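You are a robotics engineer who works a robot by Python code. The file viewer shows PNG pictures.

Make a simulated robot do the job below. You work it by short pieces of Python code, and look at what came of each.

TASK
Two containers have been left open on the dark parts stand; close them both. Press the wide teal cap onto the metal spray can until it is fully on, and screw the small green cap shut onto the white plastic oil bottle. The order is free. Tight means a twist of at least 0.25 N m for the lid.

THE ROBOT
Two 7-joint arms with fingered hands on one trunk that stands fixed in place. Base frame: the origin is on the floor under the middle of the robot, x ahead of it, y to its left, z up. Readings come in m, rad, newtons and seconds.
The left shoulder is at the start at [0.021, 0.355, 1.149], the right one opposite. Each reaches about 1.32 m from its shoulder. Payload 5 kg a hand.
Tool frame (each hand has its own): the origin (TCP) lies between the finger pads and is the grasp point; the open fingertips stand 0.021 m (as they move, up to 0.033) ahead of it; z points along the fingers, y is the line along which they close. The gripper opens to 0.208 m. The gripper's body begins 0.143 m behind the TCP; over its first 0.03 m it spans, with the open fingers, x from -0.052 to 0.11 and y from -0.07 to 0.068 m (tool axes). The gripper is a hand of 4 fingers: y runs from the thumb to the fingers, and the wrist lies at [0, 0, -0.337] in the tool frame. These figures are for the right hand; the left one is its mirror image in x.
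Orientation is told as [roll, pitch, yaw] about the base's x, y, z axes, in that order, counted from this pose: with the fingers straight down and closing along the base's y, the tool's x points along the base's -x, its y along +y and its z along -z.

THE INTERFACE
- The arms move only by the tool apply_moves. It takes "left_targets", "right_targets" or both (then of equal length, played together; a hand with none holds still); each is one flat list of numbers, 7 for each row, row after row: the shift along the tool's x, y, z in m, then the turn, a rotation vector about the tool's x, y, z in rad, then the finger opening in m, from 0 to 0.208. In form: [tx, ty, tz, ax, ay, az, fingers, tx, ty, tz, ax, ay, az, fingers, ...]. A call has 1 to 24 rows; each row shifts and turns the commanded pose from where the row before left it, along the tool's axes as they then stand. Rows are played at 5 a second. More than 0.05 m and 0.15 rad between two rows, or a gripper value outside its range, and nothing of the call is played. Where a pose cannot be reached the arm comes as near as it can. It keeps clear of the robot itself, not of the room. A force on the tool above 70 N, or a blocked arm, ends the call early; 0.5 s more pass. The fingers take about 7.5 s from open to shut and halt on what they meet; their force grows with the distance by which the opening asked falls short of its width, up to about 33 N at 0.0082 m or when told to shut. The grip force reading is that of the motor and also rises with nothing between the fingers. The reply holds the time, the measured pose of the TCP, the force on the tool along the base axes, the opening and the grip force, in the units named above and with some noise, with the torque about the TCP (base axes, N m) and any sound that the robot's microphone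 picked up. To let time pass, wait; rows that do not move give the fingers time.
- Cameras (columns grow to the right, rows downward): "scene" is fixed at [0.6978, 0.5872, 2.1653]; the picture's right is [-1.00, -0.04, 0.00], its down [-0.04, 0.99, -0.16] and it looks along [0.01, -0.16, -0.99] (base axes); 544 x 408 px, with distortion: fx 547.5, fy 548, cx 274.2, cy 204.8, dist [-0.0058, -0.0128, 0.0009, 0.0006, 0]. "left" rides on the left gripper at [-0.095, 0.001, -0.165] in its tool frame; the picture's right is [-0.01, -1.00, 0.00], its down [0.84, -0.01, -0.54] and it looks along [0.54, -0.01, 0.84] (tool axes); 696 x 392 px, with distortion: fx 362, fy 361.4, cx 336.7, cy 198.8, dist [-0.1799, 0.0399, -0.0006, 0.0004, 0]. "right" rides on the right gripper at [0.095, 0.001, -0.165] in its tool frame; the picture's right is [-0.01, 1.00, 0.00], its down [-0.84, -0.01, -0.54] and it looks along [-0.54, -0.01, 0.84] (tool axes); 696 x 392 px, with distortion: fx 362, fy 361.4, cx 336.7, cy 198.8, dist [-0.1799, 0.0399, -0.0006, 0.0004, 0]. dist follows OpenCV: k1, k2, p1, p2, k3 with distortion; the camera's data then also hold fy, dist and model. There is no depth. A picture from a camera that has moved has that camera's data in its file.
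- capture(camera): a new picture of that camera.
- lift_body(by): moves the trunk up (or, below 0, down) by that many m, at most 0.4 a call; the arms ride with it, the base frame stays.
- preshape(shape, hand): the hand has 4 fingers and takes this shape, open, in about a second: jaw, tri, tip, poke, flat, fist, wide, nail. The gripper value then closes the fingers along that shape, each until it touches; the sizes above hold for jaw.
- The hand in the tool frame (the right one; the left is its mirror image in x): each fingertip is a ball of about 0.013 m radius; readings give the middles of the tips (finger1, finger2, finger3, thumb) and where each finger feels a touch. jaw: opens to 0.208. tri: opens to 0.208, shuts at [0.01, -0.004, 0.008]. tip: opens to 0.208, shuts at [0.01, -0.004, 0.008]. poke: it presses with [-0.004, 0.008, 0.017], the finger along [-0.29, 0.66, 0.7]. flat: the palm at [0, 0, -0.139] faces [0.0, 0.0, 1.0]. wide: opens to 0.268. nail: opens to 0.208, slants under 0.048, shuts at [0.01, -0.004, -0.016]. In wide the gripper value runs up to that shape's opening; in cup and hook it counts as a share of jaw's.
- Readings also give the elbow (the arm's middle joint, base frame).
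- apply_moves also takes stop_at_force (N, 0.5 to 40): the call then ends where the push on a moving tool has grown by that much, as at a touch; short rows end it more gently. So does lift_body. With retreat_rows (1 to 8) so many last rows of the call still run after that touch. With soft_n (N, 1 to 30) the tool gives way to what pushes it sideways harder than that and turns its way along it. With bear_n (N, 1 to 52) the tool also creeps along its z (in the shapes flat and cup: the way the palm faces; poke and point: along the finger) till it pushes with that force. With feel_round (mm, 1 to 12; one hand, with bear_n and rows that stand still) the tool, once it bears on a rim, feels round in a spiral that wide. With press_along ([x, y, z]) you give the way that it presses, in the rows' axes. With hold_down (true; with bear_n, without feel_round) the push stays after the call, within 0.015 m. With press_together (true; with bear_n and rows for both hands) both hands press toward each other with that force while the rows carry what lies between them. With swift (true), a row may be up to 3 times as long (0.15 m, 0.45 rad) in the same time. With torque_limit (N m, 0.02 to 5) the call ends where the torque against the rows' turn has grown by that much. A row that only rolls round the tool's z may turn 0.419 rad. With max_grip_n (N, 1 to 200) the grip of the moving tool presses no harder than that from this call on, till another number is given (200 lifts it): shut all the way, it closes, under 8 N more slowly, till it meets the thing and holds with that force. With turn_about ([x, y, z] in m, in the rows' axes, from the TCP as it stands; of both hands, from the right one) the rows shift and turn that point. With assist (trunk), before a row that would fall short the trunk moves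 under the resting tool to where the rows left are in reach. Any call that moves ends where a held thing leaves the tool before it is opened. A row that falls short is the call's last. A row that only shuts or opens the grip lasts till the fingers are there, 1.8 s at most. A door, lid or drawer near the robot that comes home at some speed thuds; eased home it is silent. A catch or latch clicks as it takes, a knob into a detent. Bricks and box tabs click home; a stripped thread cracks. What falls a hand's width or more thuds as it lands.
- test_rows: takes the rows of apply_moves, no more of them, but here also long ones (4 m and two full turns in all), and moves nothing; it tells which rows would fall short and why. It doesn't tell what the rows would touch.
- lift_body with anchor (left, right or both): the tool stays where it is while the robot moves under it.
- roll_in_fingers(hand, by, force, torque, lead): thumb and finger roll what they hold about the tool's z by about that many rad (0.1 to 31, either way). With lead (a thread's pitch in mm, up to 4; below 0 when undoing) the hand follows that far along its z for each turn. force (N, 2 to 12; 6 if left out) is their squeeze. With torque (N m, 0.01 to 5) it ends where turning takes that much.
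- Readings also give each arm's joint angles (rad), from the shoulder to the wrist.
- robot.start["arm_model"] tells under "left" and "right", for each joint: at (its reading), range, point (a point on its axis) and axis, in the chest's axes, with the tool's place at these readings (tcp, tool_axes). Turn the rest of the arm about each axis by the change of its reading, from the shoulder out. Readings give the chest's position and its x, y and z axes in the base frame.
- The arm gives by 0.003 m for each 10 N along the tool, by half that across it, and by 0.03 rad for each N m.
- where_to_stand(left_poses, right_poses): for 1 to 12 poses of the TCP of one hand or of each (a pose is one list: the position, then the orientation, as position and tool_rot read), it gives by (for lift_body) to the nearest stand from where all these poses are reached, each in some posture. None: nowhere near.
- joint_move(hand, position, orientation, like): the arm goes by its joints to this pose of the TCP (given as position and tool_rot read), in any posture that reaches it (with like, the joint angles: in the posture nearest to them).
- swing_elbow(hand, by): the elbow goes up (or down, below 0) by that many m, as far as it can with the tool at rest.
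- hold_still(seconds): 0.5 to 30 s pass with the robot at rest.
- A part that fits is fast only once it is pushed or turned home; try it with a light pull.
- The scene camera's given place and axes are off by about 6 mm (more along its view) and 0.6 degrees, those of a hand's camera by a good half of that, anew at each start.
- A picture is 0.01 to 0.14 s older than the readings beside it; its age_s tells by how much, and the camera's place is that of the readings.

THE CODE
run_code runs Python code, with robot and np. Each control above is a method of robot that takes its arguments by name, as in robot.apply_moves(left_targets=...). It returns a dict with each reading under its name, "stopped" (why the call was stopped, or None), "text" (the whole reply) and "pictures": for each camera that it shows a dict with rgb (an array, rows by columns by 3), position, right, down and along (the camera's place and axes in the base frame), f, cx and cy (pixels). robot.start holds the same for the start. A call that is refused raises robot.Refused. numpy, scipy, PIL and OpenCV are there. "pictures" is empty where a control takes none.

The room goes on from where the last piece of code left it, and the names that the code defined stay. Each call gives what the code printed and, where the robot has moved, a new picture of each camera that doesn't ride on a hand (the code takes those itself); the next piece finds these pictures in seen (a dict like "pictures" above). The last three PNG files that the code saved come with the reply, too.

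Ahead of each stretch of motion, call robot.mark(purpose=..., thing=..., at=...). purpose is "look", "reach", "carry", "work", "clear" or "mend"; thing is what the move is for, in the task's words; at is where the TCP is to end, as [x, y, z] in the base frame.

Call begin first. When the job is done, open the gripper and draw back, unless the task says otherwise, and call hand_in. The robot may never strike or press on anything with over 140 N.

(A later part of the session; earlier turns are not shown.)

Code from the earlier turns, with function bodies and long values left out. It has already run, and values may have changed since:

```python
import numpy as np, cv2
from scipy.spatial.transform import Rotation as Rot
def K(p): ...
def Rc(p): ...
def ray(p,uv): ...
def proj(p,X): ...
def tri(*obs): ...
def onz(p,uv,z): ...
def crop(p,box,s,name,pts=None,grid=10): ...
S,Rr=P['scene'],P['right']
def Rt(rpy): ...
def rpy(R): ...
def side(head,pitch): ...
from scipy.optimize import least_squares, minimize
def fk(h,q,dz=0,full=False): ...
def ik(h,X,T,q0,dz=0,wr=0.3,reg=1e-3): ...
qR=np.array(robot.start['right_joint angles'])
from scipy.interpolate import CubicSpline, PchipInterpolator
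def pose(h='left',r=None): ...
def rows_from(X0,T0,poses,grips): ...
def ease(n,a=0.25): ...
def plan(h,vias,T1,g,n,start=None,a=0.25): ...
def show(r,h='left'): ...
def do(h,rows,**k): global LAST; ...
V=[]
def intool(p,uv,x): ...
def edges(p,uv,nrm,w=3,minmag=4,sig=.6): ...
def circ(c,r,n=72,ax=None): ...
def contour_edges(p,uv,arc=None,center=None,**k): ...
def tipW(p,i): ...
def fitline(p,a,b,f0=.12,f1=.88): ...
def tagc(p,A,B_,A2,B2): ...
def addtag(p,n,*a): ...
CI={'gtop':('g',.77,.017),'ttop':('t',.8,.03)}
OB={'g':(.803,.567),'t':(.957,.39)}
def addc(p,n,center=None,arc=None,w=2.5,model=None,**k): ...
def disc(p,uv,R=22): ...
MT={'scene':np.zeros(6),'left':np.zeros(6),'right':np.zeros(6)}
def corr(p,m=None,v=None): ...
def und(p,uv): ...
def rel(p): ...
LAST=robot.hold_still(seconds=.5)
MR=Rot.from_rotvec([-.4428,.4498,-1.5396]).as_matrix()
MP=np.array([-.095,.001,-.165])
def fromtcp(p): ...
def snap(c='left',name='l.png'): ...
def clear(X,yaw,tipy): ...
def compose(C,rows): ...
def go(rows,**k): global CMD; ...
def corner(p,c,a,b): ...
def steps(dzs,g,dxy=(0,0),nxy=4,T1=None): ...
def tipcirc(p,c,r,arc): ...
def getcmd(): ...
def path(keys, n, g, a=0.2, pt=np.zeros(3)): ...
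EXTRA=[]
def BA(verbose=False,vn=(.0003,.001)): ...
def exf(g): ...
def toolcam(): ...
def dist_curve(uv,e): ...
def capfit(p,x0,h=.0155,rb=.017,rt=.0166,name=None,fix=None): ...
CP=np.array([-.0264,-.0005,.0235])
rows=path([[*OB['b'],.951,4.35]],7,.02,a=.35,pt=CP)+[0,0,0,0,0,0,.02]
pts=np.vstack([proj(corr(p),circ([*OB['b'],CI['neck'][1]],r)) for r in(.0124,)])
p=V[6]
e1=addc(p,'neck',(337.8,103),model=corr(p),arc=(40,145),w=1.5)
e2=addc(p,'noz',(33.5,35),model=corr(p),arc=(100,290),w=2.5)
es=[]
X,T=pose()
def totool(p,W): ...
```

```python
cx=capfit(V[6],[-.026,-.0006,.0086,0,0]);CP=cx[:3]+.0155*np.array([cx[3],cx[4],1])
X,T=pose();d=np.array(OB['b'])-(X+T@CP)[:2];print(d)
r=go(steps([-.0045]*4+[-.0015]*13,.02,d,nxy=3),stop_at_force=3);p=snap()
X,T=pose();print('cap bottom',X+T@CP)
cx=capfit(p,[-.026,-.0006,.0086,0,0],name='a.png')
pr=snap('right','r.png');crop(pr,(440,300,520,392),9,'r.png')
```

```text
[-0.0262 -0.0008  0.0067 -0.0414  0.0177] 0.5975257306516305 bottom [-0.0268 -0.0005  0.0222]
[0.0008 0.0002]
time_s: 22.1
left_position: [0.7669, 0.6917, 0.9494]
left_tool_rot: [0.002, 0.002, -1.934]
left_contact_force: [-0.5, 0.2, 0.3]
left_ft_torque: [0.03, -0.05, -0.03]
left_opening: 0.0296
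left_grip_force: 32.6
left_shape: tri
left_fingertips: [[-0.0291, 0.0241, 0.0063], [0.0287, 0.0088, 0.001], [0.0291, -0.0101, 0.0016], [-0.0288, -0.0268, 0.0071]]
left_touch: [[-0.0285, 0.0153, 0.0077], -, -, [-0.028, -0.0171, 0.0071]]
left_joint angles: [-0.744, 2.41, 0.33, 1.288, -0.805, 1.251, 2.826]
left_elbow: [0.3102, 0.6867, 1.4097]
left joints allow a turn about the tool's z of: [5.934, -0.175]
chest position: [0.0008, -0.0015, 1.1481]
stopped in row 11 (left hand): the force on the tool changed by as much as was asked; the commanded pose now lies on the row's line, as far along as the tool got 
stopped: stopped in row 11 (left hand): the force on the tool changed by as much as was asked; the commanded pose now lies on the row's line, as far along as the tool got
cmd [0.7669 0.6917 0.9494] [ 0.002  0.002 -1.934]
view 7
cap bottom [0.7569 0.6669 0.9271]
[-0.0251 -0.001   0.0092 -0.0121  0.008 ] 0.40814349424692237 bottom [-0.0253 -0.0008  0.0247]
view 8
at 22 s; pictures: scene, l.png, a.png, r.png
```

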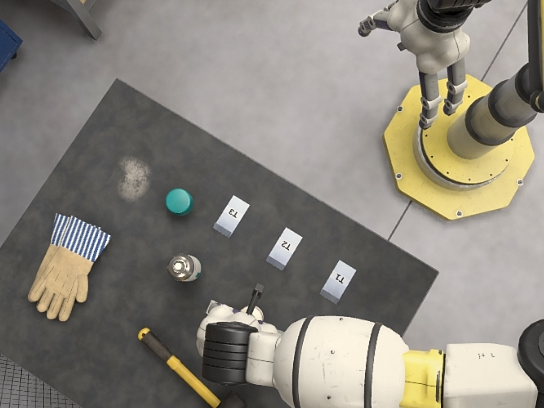

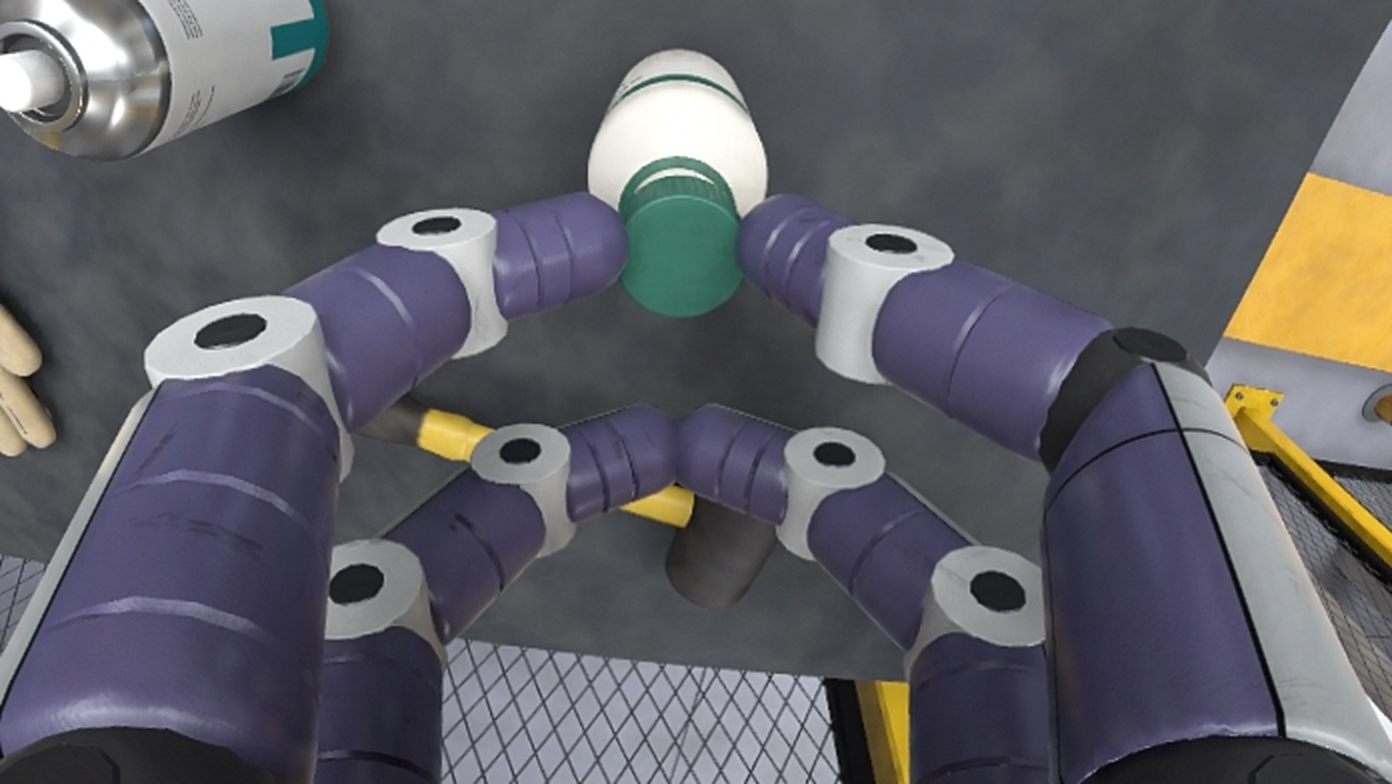

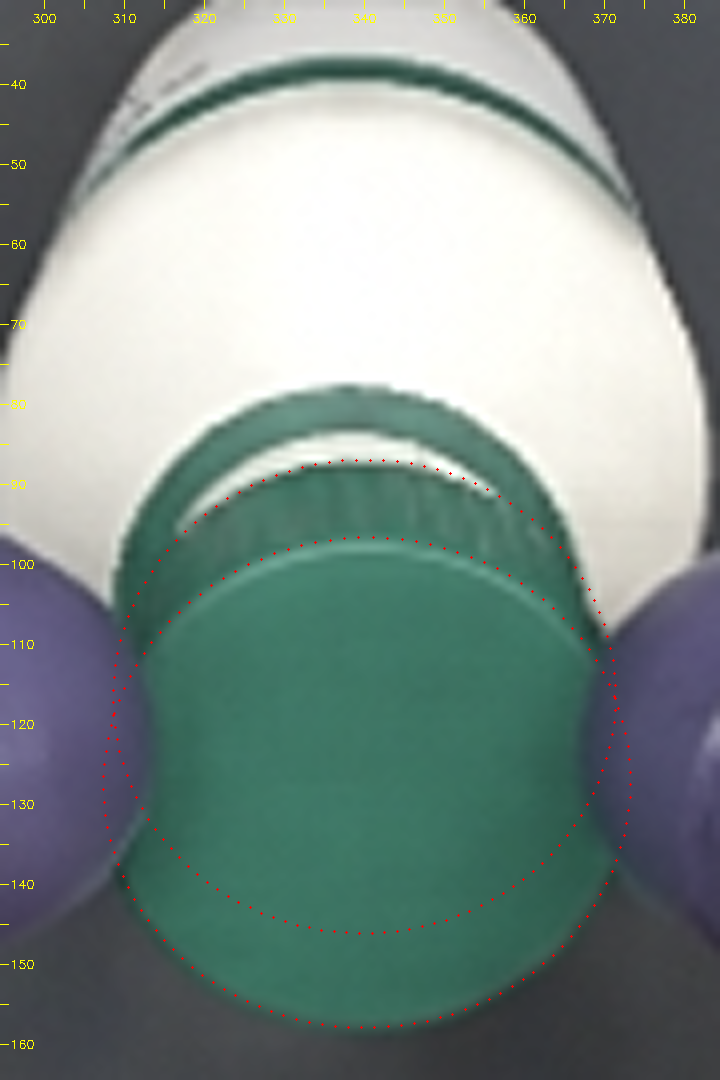

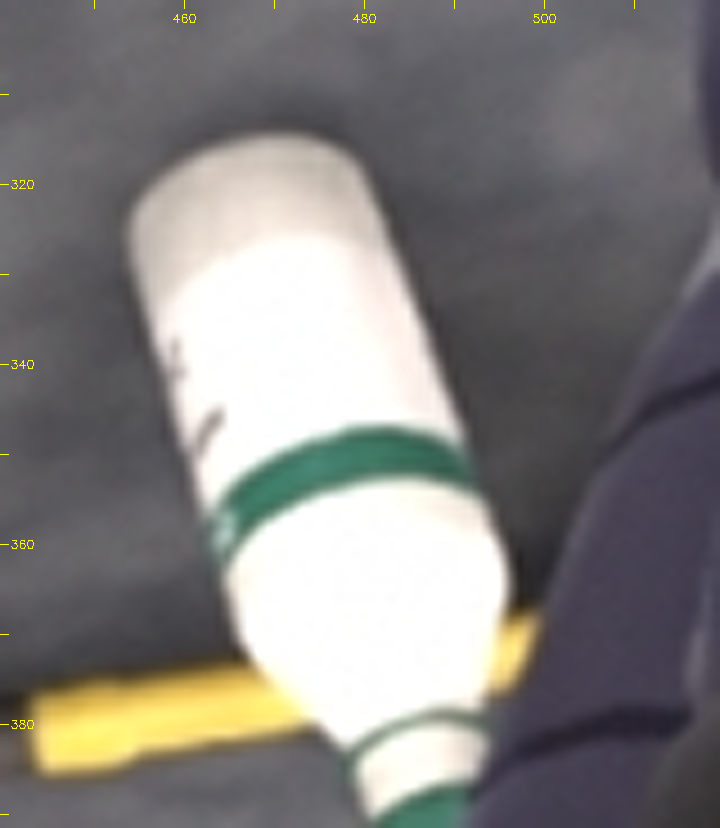

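```python
p=V[7]
e=addc(p,'col',model=corr(p),arc=(45,140),w=1.6)
CI['colO']=('b',.911,.0160)
es=[]
for v,arc in((V[1],(50,230)),(V[5],(40,220)),(V[6],(5,175)),(V[7],(20,165))):
    es.append(addc(v,'colO',model=corr(v),arc=arc,w=2.2))
BA()
print('collar in tool',totool(p,[*OB['b'],CI['col'][1]]),'rim',totool(p,[*OB['b'],CI['neck'][1]]))
for v in(V[3],V[5],V[7]): cx=capfit(v,[-.029 if v is V[3] else -.0255,.003 if v is V[3] else -.0008,.0086,0,0])
crop(p,(300,65,380,125),10,'a.png',np.vstack([e,es[3]]),grid=5)
rc=corr(Rr)
pts=np.vstack([proj(rc,circ([*OB['b'],z],r,40)) for z,r in(CI['col'][1:],(CI['neck'][1],.0139))])
crop(Rr,(465,365,505,392),18,'b.png',pts,grid=5)
pts=np.vstack([proj(rc,circ([*OB['b'],z],r,40)) for z,r in(CI['col'][1:],(.9255,.017))])
crop(V[8],(465,365,505,392),18,'c.png',pts,grid=5)
```

```text
scene [-0.0004  0.0006 -0.0011 -0.0091 -0.0045 -0.0054] [0.004  0.0042 0.0039 0.003  0.0029 0.0032]
left [-0.0001  0.0004  0.0035 -0.0016 -0.0037 -0.0033] [0.0004 0.0007 0.001  0.0018 0.0019 0.0026]
right [-0.0007  0.0002 -0.0054 -0.0017 -0.0057 -0.0017] [0.0024 0.0022 0.0025 0.0033 0.0033 0.0033]
col [0.9133 0.0139] [0.0021 0.0002]
colO [0.9116 0.0167] [0.0021 0.0002]
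gtop [0.7761 0.0165] [0.0012 0.0001]
neck [0.9281 0.0125] [0.002  0.0001]
noz [0.9191 0.0078] [0.0014 0.0001]
ttop [0.8041 0.0311] [0.0012 0.0002]
b [0.757  0.6667] [0.0004 0.0005]
c [0.9235 0.5533] [0.001  0.0006]
g [0.8022 0.5625] [0.0005 0.0004]
t [0.9564 0.3867] [0.0012 0.0009]
extra [-1.1876  0.0728  0.0319 -0.8238]
cost 42.73327382435036 [(0, 'T2a', 0.45), (1, 'T2a', 1.35), ('scene', 'neck', 0.47)]
0 [ 0.0003  0.0005  0.0005 -0.0024  0.0012  0.0013]
1 [ 0.0002  0.      0.0001  0.0001  0.0009 -0.0005]
2 [-0.0002 -0.0003 -0.0001  0.0008 -0.0007  0.0002]
3 [ 0.0001 -0.      0.0001  0.      0.0004 -0.    ]
5 [-0.0011  0.0003  0.0001 -0.0014 -0.0024 -0.0026]
6 [-0.0001  0.0001 -0.0001 -0.0001 -0.0007  0.0004]
7 [ 0.0003  0.     -0.     -0.      0.0007  0.0002]
collar in tool [-0.0269  0.      0.0361] rim [-0.0269  0.      0.0213]
[-0.028   0.0027  0.0089  0.0102  0.0011] 0.14830353015111986 bottom [-0.0278  0.0027  0.0244]
[-0.0252 -0.0009  0.0086  0.0002  0.0117] 0.3437877388313473 bottom [-0.0252 -0.0007  0.0241]
[-0.0249 -0.0011  0.0094 -0.0088  0.0215] 0.3811838450407052 bottom [-0.025  -0.0007  0.0249]
at 22 s; pictures: a.png, b.png, c.png
```

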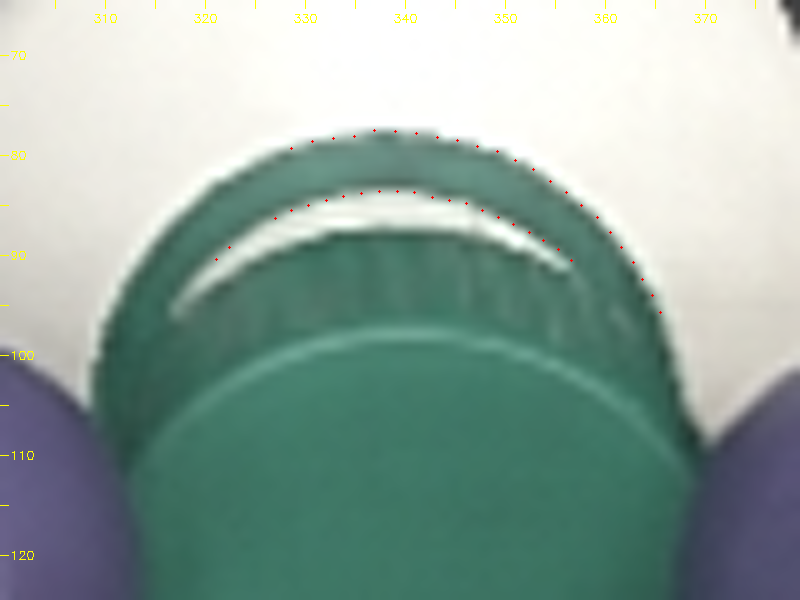

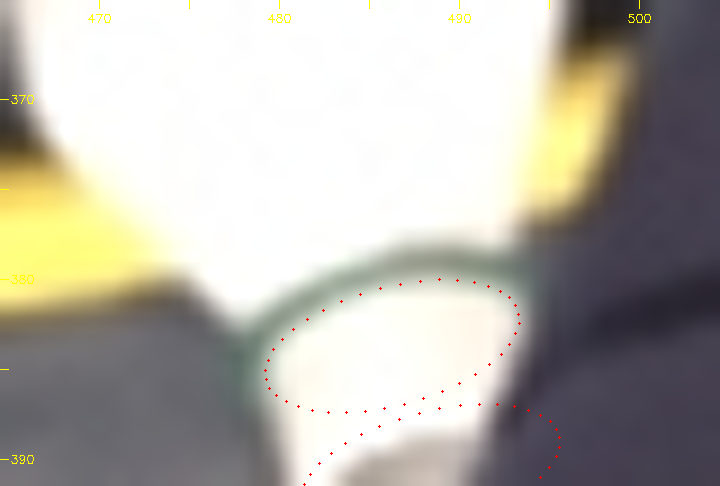

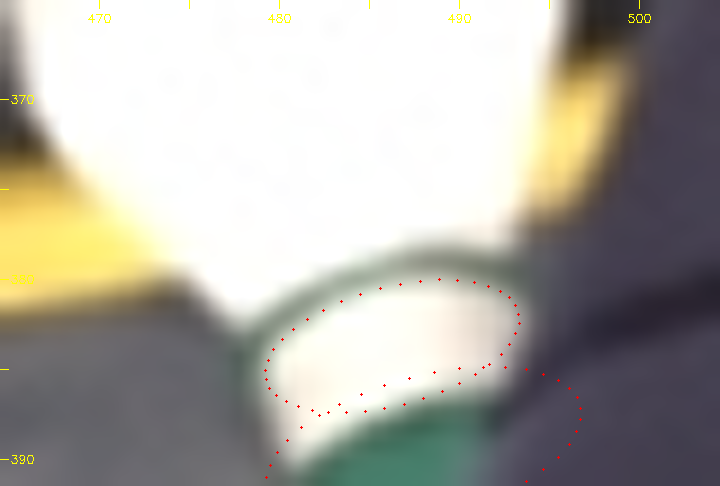

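```python
EXTRA[:]=[exf,lambda g:(g('cneck')[0]-.9250)/.0005]
BA()
nk=totool(V[7],[*OB['b'],CI['neck'][1]]);cx=capfit(V[5],[-.0255,-.0008,.0086,0,0]);CP=cx[:3]+.0155*np.array([cx[3],cx[4],1])
d=nk-CP;print(d)
W,L=getcmd();T=Rt([0,0,4.35]);CMD=((W-L@T.T).mean(0),T);print(CMD[0])
assert np.linalg.norm(d[:2])<.0025
r=go([d[0],d[1],0,0,0,0,.02]+[0,0,.0005,0,0,0,.02]*2+[0,0,.0015,0,0,0,.02]*10,stop_at_force=3);p=snap()
X,T=pose();print('cap bottom',X+T@CP)
cx=capfit(p,[-.0255,-.0008,.0086,0,0],name='a.png')
pr=snap('right','r.png');crop(pr,(440,300,520,392),9,'r.png')
```

```text
scene [-0.0012  0.0012 -0.0015 -0.0086 -0.0039 -0.0058] [0.004  0.0041 0.0038 0.003  0.0029 0.0032]
left [-0.0002 -0.0002  0.0039 -0.0025 -0.0034 -0.0038] [0.0004 0.0006 0.0009 0.0017 0.0019 0.0026]
right [-0.0007  0.0004 -0.0053 -0.0011 -0.006  -0.0021] [0.0024 0.0022 0.0025 0.0033 0.0033 0.0033]
col [0.9103 0.014 ] [0.0008 0.0001]
colO [0.9086 0.0169] [0.0008 0.0001]
gtop [0.7756 0.0166] [0.0011 0.0001]
neck [0.9252 0.0126] [0.0005 0.0001]
noz [0.9182 0.0078] [0.0012 0.0001]
ttop [0.8035 0.0311] [0.0011 0.0002]
b [0.7574 0.6673] [0.0003 0.0004]
c [0.9238 0.5533] [0.001  0.0006]
g [0.8022 0.5624] [0.0005 0.0003]
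t [0.9567 0.3867] [0.0012 0.0009]
extra [-1.0207  0.2867  0.139  -0.5696]
extra [0.3146]
cost 43.71964609958317 [(0, 'T2a', 0.46), (1, 'T2a', 1.36), ('scene', 'neck', 0.51)]
0 [ 0.0003  0.0005  0.0005 -0.0022  0.0011  0.0012]
1 [ 0.0002 -0.0001  0.      0.0002  0.001  -0.0008]
2 [-0.0002 -0.0003 -0.0002  0.0007 -0.0007  0.0002]
3 [ 0.0001  0.      0.0001 -0.0001  0.0004 -0.    ]
5 [-0.001   0.0005  0.0002 -0.0015 -0.0028 -0.0019]
6 [-0.0001  0.0001 -0.0001 -0.0001 -0.0007  0.0006]
7 [ 0.0003 -0.     -0.      0.      0.0007  0.0002]
[-0.0254 -0.0008  0.0087  0.0008  0.0118] 0.33973172468183843 bottom [-0.0254 -0.0006  0.0242]
[-0.0008  0.0007 -0.    ]
[0.7667 0.6919 0.9502]
time_s: 24.8
left_position: [0.7662, 0.6916, 0.9421]
left_tool_rot: [0.002, 0.001, -1.933]
left_contact_force: [-0.4, -0.6, 2.4]
left_ft_torque: [0.0, 0.06, 0.02]
left_opening: 0.0296
left_grip_force: 33.4
left_shape: tri
left_fingertips: [[-0.0291, 0.0241, 0.0063], [0.0287, 0.0088, 0.001], [0.0291, -0.0101, 0.0016], [-0.0288, -0.0268, 0.0071]]
left_touch: [[-0.0282, 0.0163, 0.007], -, -, [-0.0279, -0.0175, 0.0075]]
left_joint angles: [-0.752, 2.412, 0.326, 1.292, -0.801, 1.241, 2.827]
left_elbow: [0.313, 0.687, 1.4094]
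left joints allow a turn about the tool's z of: [5.934, -0.175]
chest position: [0.0007, -0.0015, 1.1481]
stopped in row 11 (left hand): the force on the tool changed by as much as was asked; the commanded pose now lies on the row's line, as far along as the tool got 
stopped: stopped in row 11 (left hand): the force on the tool changed by as much as was asked; the commanded pose now lies on the row's line, as far along as the tool got
cmd [0.7662 0.6916 0.9421] [ 0.002  0.001 -1.933]
view 9
cap bottom [0.7567 0.6681 0.9179]
[-0.0267 -0.0008  0.005  -0.0995  0.0067] 0.9923257792785041 bottom [-0.0282 -0.0007  0.0205]
view 10
at 25 s; pictures: scene, l.png, a.png, r.png
```

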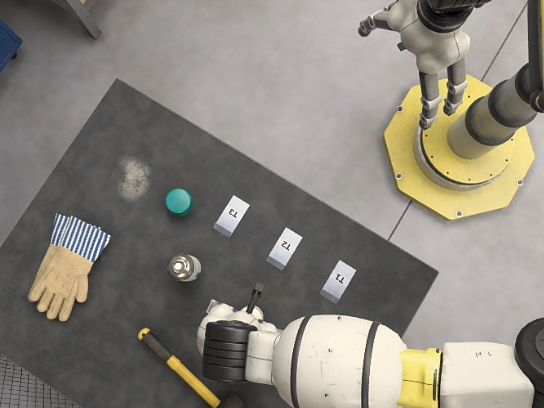

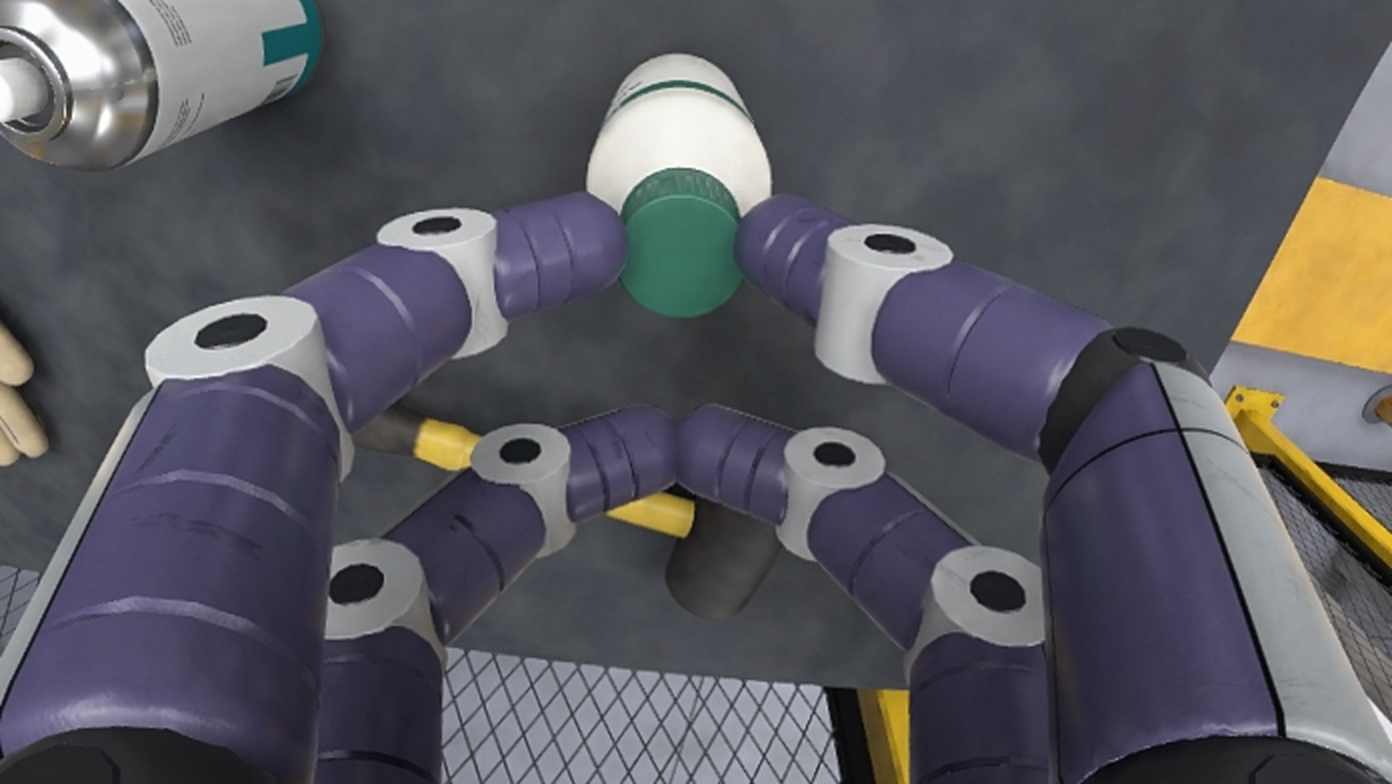

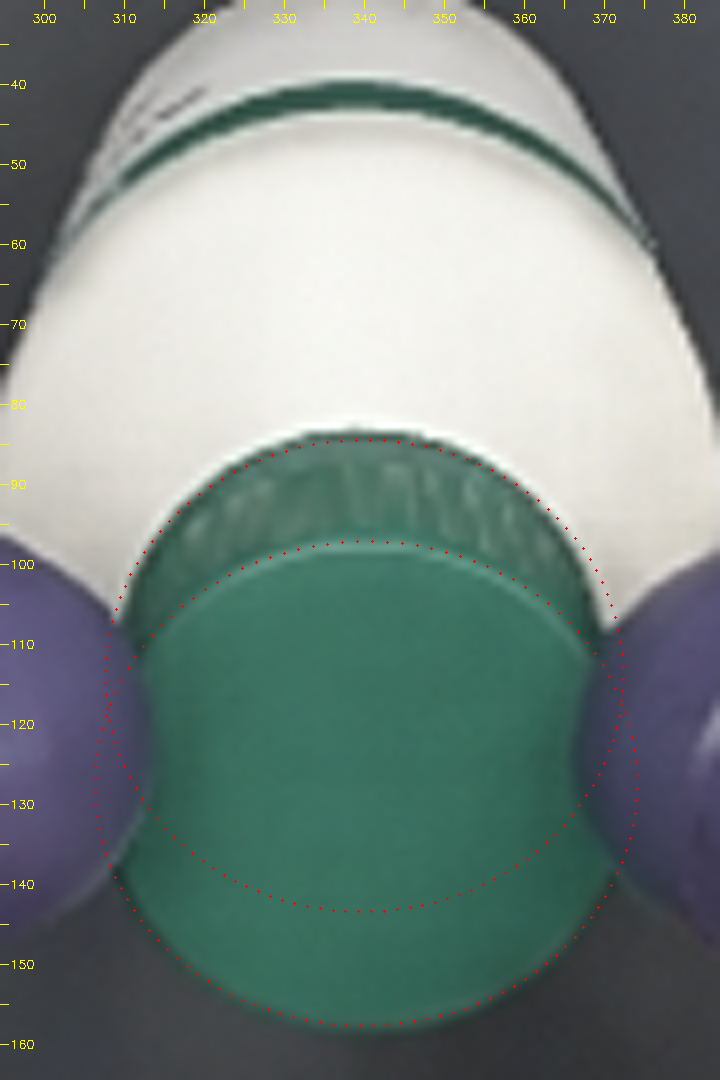

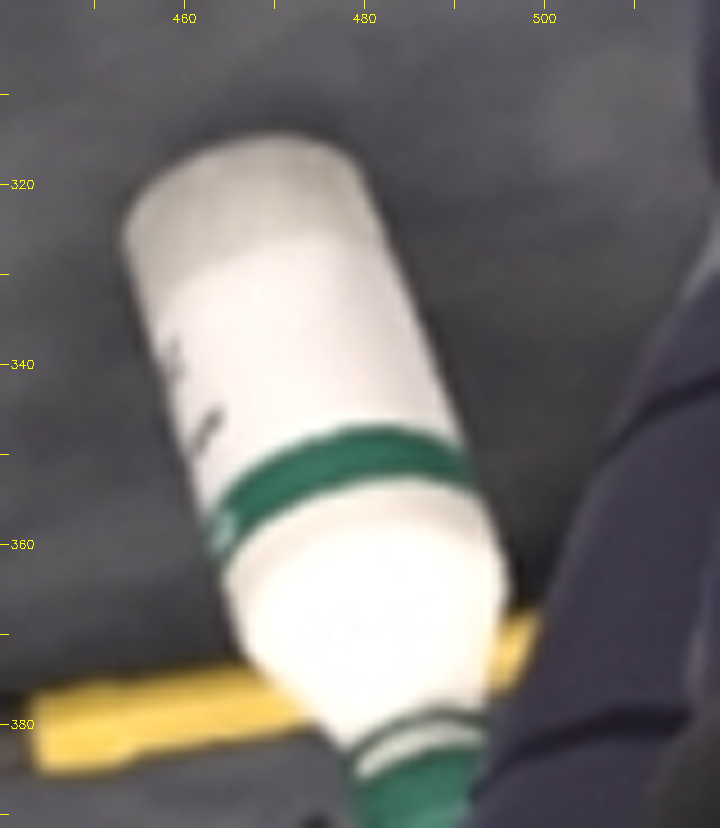

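```python
AX=[-.0258,-.0004,.02]
X,T=pose();c=X+T@AX;Te=T@Rot.from_rotvec([0,0,5.7]).as_matrix()
robot.mark(purpose='work',thing='small green cap',at=(c-Te@AX-[0,0,.003]).tolist())
def status():
    X,T=pose();F=np.array(LAST.get('left_mean force',LAST['left_contact_force']));M=np.array(LAST['left_ft_torque'])
    print('cap bottom',X+T@CP,'torque about cap axis',M-np.cross(T@CP,F))
    p=snap();crop(p,(250,10,430,180),5,'l.png')
    pr=snap('right','r.png');crop(pr,(440,300,520,392),9,'r.png')
r=go([0,0,0,0,0,.075,.02]+[0,0,0,0,0,.149,.02]*20,turn_about=AX,bear_n=10,torque_limit=.16);status()
```

```text
time_s: 29.4
left_position: [0.7506, 0.6416, 0.9395]
left_tool_rot: [-0.006, -0.009, 1.295]
left_contact_force: [1.4, 0.2, 8.3]
left_ft_torque: [0.19, -0.2, 0.02]
left_opening: 0.0294
left_grip_force: 33.3
left_shape: tri
left_fingertips: [[-0.0291, 0.0241, 0.0063], [0.0287, 0.0088, 0.001], [0.0291, -0.0101, 0.0016], [-0.0297, -0.0258, 0.0071]]
left_touch: [[-0.0275, 0.016, 0.0054], -, -, [-0.0276, -0.0177, 0.0078]]
left_joint angles: [-0.84, 2.251, 0.668, 1.422, -1.1, 1.365, 0.005]
left_elbow: [0.2945, 0.7365, 1.3509]
left joints allow a turn about the tool's z of: [2.967, -3.142]
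chest position: [0.0005, -0.0017, 1.1481] 
stopped: None
cmd [0.7506 0.6416 0.9395] [-0.006 -0.009  1.295]
cap bottom [0.7583 0.666  0.9155] torque about cap axis [-0.0177 -0.1028  0.0527]
view 11
view 12
at 29 s; pictures: scene, l.png, r.png
```

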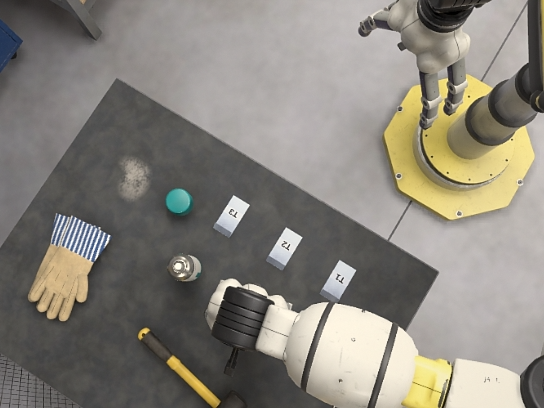

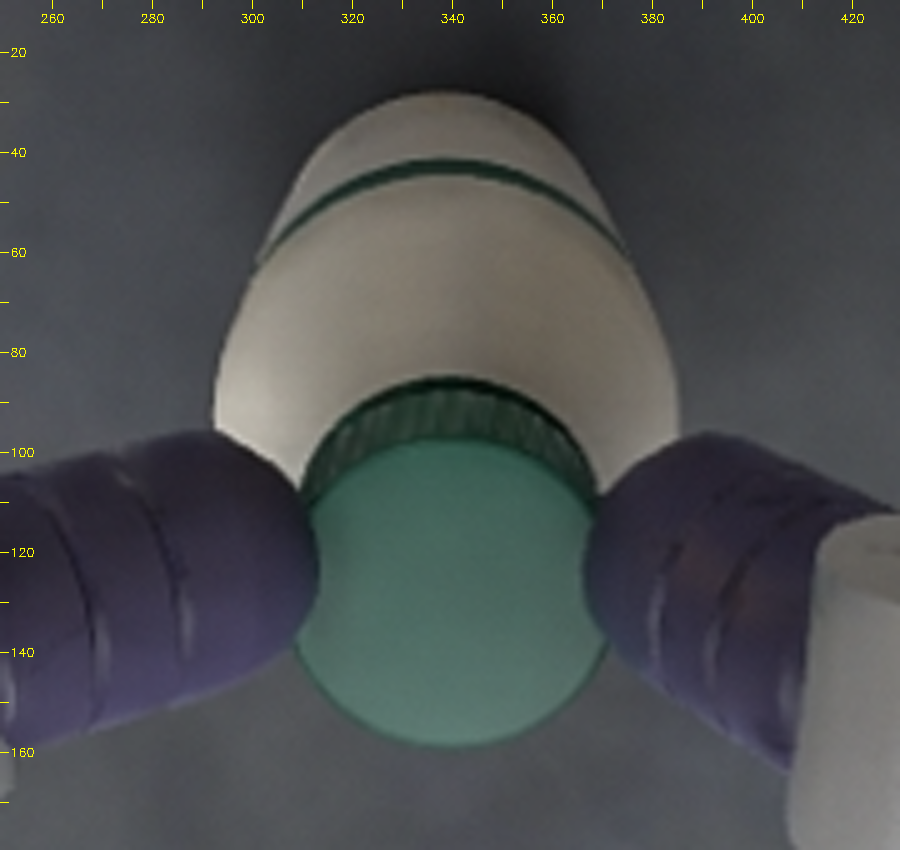

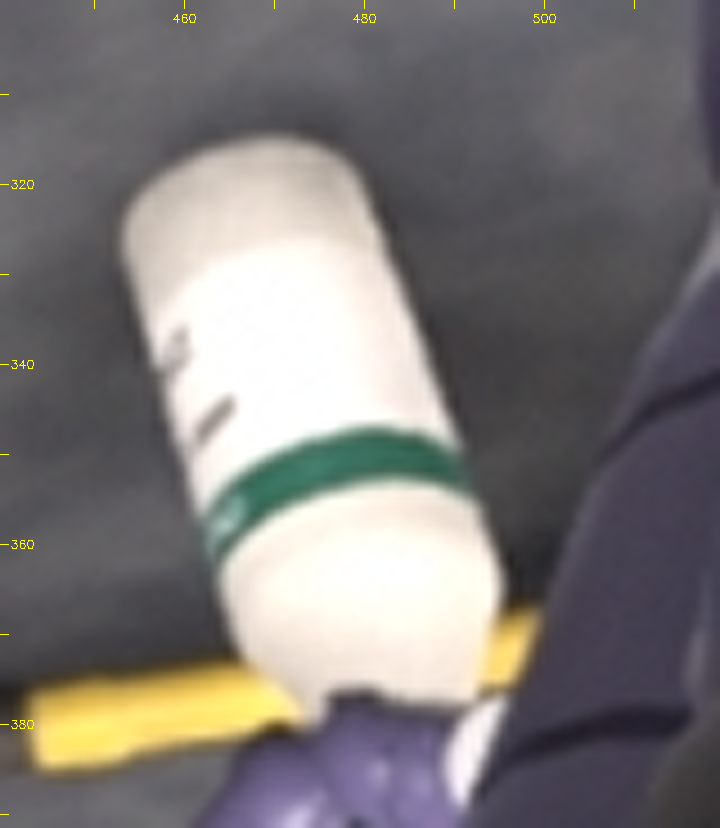

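```python
r=go([0,0,0,0,0,.03,.02]+[0,0,0,0,0,.08,.02]+[0,0,0,0,0,.125,.02]*22,turn_about=AX,bear_n=18,torque_limit=.14);status()
```

```text
time_s: 35.1
left_position: [0.7584, 0.6898, 0.9369]
left_tool_rot: [-0.002, -0.024, -1.56]
left_contact_force: [-0.2, 0.2, 4.2]
left_ft_torque: [-0.05, 0.01, -0.02]
left_opening: 0.0295
left_grip_force: 33.0
left_shape: tri
left_fingertips: [[-0.0292, 0.0248, 0.0073], [0.0287, 0.0088, 0.001], [0.0291, -0.0101, 0.0016], [-0.0297, -0.0258, 0.0071]]
left_touch: [[-0.0279, 0.0156, 0.0071], -, -, [-0.0278, -0.0173, 0.008]]
left_joint angles: [-0.956, 2.18, 0.84, 1.302, -1.166, 1.466, -2.936]
left_elbow: [0.2915, 0.7569, 1.3095]
left joints allow a turn about the tool's z of: [0.0, -6.109]
chest position: [0.0004, -0.0019, 1.148]
stopped in row 24 (left hand): the torque grew by the amount asked; the commanded pose is now the measured one 
stopped: stopped in row 24 (left hand): the torque grew by the amount asked; the commanded pose is now the measured one
cmd [0.7584 0.6898 0.9369] [-0.002 -0.024 -1.56 ]
cap bottom [0.7581 0.6638 0.9133] torque about cap axis [ 0.0544  0.0038 -0.0147]
view 13
view 14
at 35 s; pictures: scene, l.png, r.png
```

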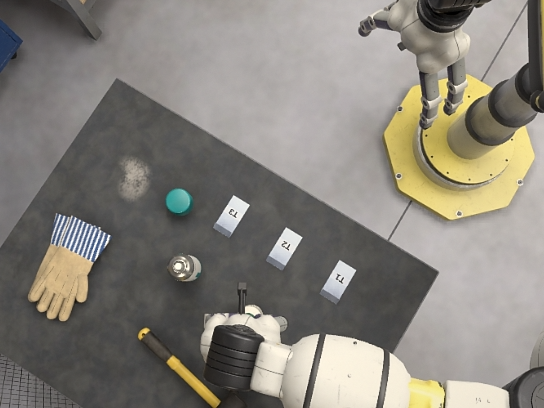

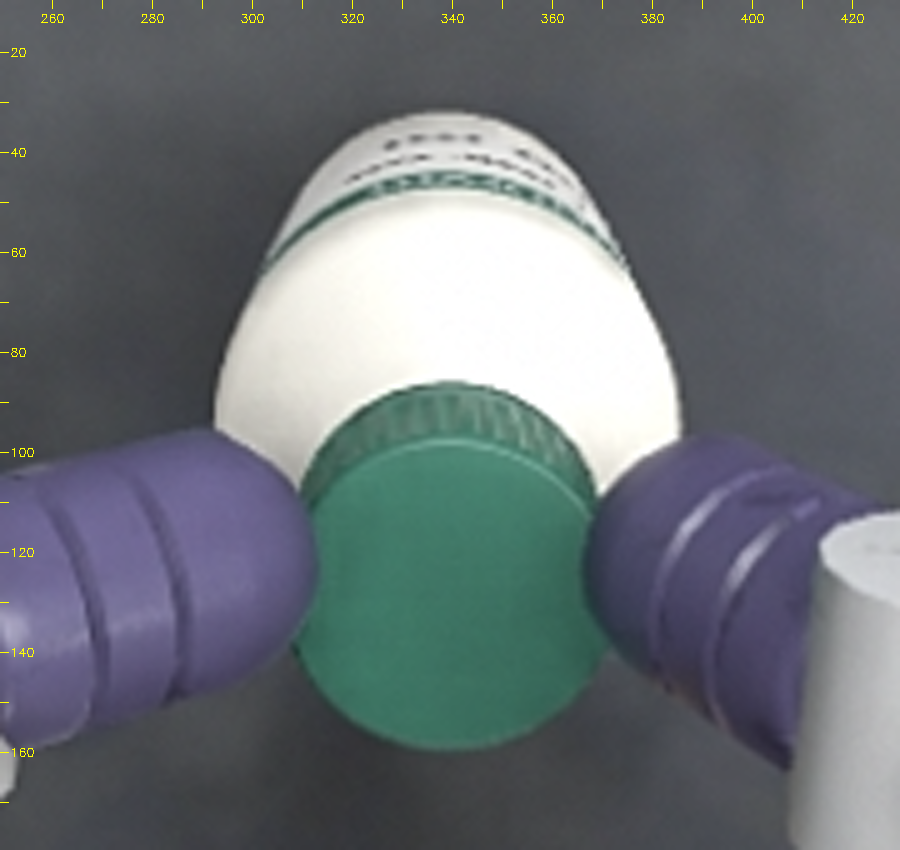

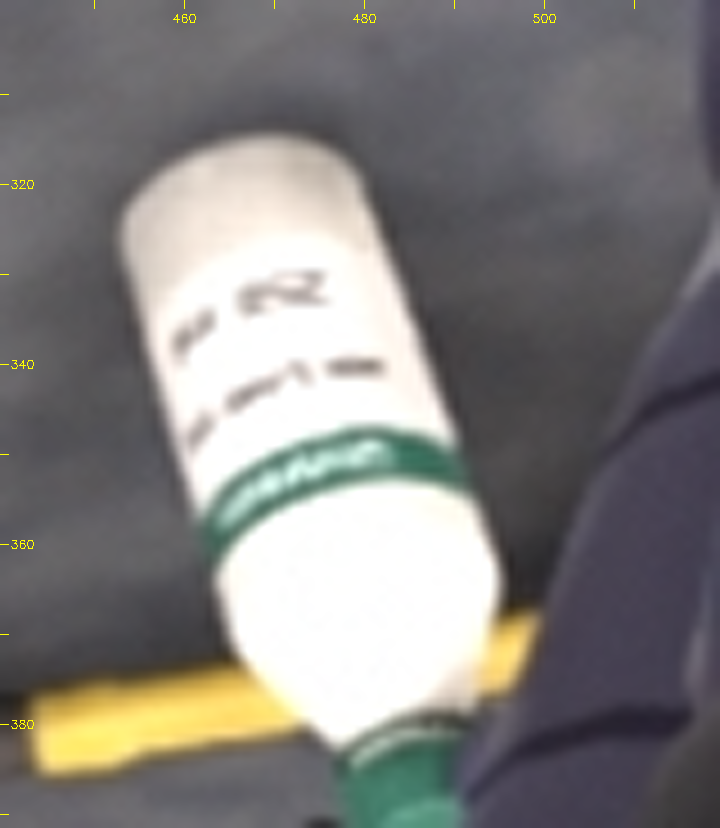

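```python
rc=corr(Rr)
pts=np.vstack([proj(rc,circ([*OB['b'],.7615+z],r,40)) for z,r in((.003,.030),(.055,.030),(.085,.030),(.11,.030))])
crop(Rr,(440,300,520,392),9,'a.png',pts)
BM=np.array([.715,.55]);LIFT=.10
X0,T0=CMD;c0=X0+T0@CP
def lplan(vias,T1,n,g,rot_from=0.,a=.25,pt=None):
    pt=CP if pt is None else pt
    X0,T0=CMD;pts=np.array([X0+T0@pt,*vias]);d=np.r_[0,np.cumsum(np.linalg.norm(np.diff(pts,axis=0),axis=1))];sp=PchipInterpolator(d/d[-1],pts)
    rv=Rot.from_matrix(T1@T0.T).as_rotvec();ps=[]
    for u in ease(n,a):
        T=Rot.from_rotvec(rv*np.clip((u-rot_from)/(1-rot_from),0,1)).as_matrix()@T0;ps.append((sp(u)-T@pt,T))
    rows=rows_from(X0,T0,ps,np.broadcast_to(g,n));A=np.array(rows).reshape(-1,7)
    print('max step',np.linalg.norm(A[:,:3],axis=1).max().round(4),np.linalg.norm(A[:,3:6],axis=1).max().round(4));return rows
lrows=lplan([c0+[0,0,.03],[.745,.63,c0[2]+.08],[*BM,c0[2]+LIFT]],Rt([0,0,-.5]),18,.02,rot_from=.06)
for head in(1.0,1.15,1.3):
    TR=side(head,0)@np.diag([-1,-1,1.]);XG=np.r_[BM,.7615+LIFT+.055]-.008*TR[:,2];XP=XG-.07*TR[:,2]
    rrows=plan('right',[XP-.12*TR[:,2]+[0,0,.03],XP],TR,.11,18)
    print(head,robot.test_rows(left_targets=lrows+[0,0,0,0,0,0,.02]*3,right_targets=rrows+[0,0,.025,0,0,0,.11]*3)['text'])
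    q=qR;C=pose('right')
    for rr in np.array(rrows+[0,0,.025,0,0,0,.11]*3).reshape(-1,7):
        C=compose(C,rr);q,e,er=ik('right',*C,q)
    print(q,e,er,fk('right',q,0,True)[2][[3,5]])
```

```text
max step 0.0144 0.0728
max step 0.0299 0.1042
1.0 right hand would fall short: row 14, 15, 16, 17 (row 14: joint 5, 7 at its end (1 is at the shoulder); short by 0.02 m and 0.087 rad; another posture of the arm reaches the last pose; with assist the robot looks for a place from which the rows are in reach)
left fingertips at the last pose, as now bent (base frame): [[0.731, 0.572, 1.029], [0.672, 0.586, 1.035], [0.663, 0.569, 1.035], [0.707, 0.527, 1.028]]
right fingertips at the last pose, as now bent (base frame): [[0.622, 0.618, 0.888], [0.622, 0.618, 0.946], [0.817, 0.493, 0.946], [0.817, 0.491, 0.888]]
[ 0.6439 -0.3714 -0.9293  1.2599 -2.8323  0.3374  1.5899] 0.006252571889208901 0.05256240043836615 [[ 0.3157 -0.1418  0.79  ]
 [ 0.549   0.2491  0.9141]]
max step 0.0306 0.1065
1.15 every row is in reach
left fingertips at the last pose, as now bent (base frame): [[0.731, 0.572, 1.029], [0.672, 0.586, 1.035], [0.663, 0.569, 1.035], [0.707, 0.527, 1.028]]
right fingertips at the last pose, as now bent (base frame): [[0.612, 0.603, 0.888], [0.612, 0.603, 0.946], [0.824, 0.508, 0.946], [0.824, 0.507, 0.888]]
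[ 0.8672 -0.2575 -1.1651  1.2207 -2.8073  0.2261  1.9329] 5.566832558471933e-07 1.5284347084483205e-06 [[ 0.3981 -0.1917  0.8456]
 [ 0.5761  0.2396  0.9164]]
max step 0.0328 0.1094
1.3 every row is in reach
left fingertips at the last pose, as now bent (base frame): [[0.731, 0.572, 1.029], [0.672, 0.586, 1.035], [0.663, 0.569, 1.035], [0.707, 0.527, 1.028]]
right fingertips at the last pose, as now bent (base frame): [[0.606, 0.587, 0.888], [0.606, 0.587, 0.946], [0.829, 0.525, 0.946], [0.83, 0.524, 0.888]]
[ 1.1175 -0.1907 -1.4424  1.1349 -2.7732 -0.0042  2.2778] 5.918633848654749e-07 1.8678020244917465e-06 [[ 0.4654 -0.2217  0.9357]
 [ 0.624   0.2223  0.9164]]
at 35 s; pictures: scene, a.png
```

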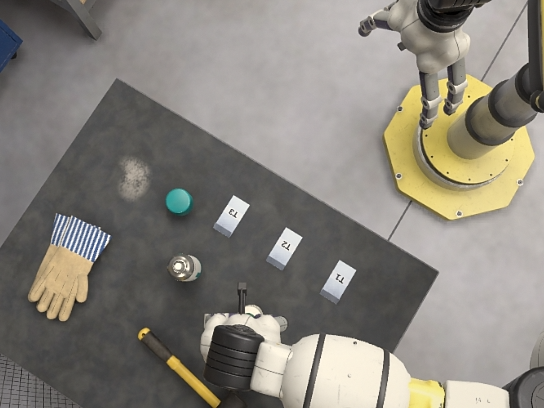

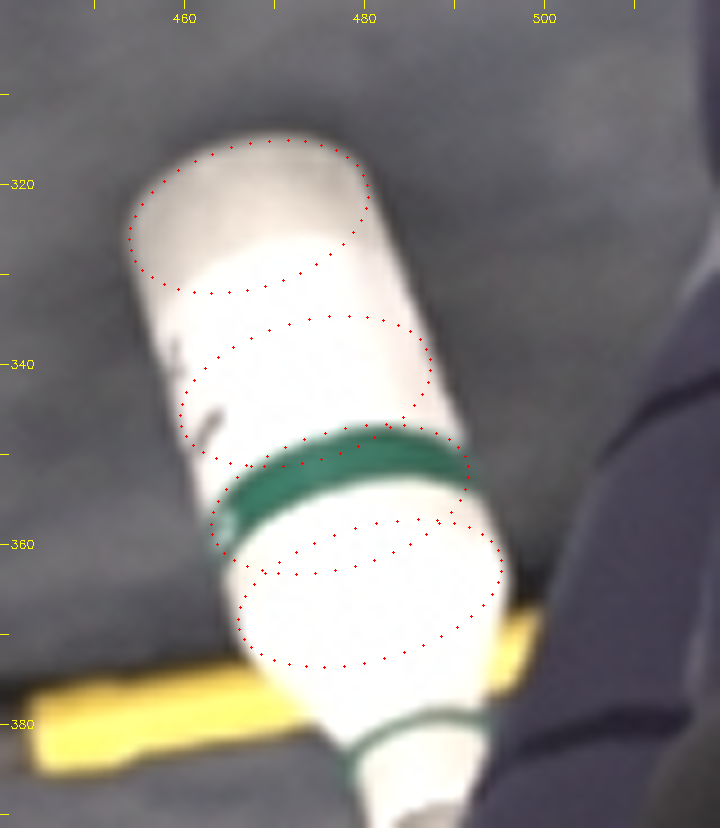

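```python
TR=side(1.3,0)@np.diag([-1,-1,1.]);XG=np.r_[BM,.7615+LIFT+.06]-.008*TR[:,2];XP=XG-.075*TR[:,2]
RC=pose('right');rrows=plan('right',[XP-.12*TR[:,2]+[0,0,.03],XP],TR,.095,18)+[0,0,0,0,0,0,.095]
lr=lrows+[0,0,0,0,0,0,.02]
print(robot.test_rows(left_targets=lr,right_targets=rrows)['text'].split('\n')[0])
robot.mark(purpose='reach',thing='white plastic oil bottle',at=XG.tolist())
LAST=robot.apply_moves(left_targets=lr,right_targets=rrows);show(LAST,'both')
CMD=compose(CMD,lr);RC=compose(RC,rrows);print(CMD[0],RC[0])
p=snap();pr=snap('right','r.png')
```

```text
max step 0.0324 0.1094
every row is in reach
time_s: 39.4
left_position: [0.6943, 0.5634, 1.0355]
left_tool_rot: [0.004, 0.007, -0.5]
left_contact_force: [0.2, -0.7, -2.6]
left_ft_torque: [-0.01, 0.09, -0.02]
left_opening: 0.0295
left_grip_force: 33.1
left_shape: tri
left_fingertips: [[-0.0292, 0.0248, 0.0073], [0.0287, 0.0088, 0.001], [0.0291, -0.0101, 0.0016], [-0.0297, -0.0258, 0.0071]]
left_touch: [[-0.0282, 0.0166, 0.0078], -, -, [-0.028, -0.0168, 0.0083]]
left_joint angles: [-0.696, 2.236, 0.752, 1.595, -1.082, 1.504, -1.613]
left_elbow: [0.2566, 0.7388, 1.3875]
right_position: [0.6944, 0.4689, 0.9227]
right_tool_rot: [-3.128, -1.568, -1.856]
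right_contact_force: [0.1, -0.4, 0.3]
right_ft_torque: [0.03, 0.0, 0.07]
right_opening: 0.0953
right_grip_force: 0.0
right_shape: jaw
right_fingertips: [[0.0289, 0.06, 0.0084], [-0.0289, 0.0602, 0.0081], [-0.0289, -0.06, 0.0078], [0.0283, -0.0606, 0.0072]]
right_joint angles: [1.051, -0.023, -1.381, 1.391, -2.567, 0.091, 2.014]
right_elbow: [0.4636, -0.3077, 0.9021]
left joints allow a turn about the tool's z of: [1.396, -4.887]
right joints allow a turn about the tool's z of: [2.094, -5.236]
chest position: [0.0012, -0.0, 1.149] 
stopped: None
[0.693  0.5627 1.0375] [0.6928 0.47   0.9215]
view 15
view 16
at 39 s; pictures: scene, l.png, r.png
```

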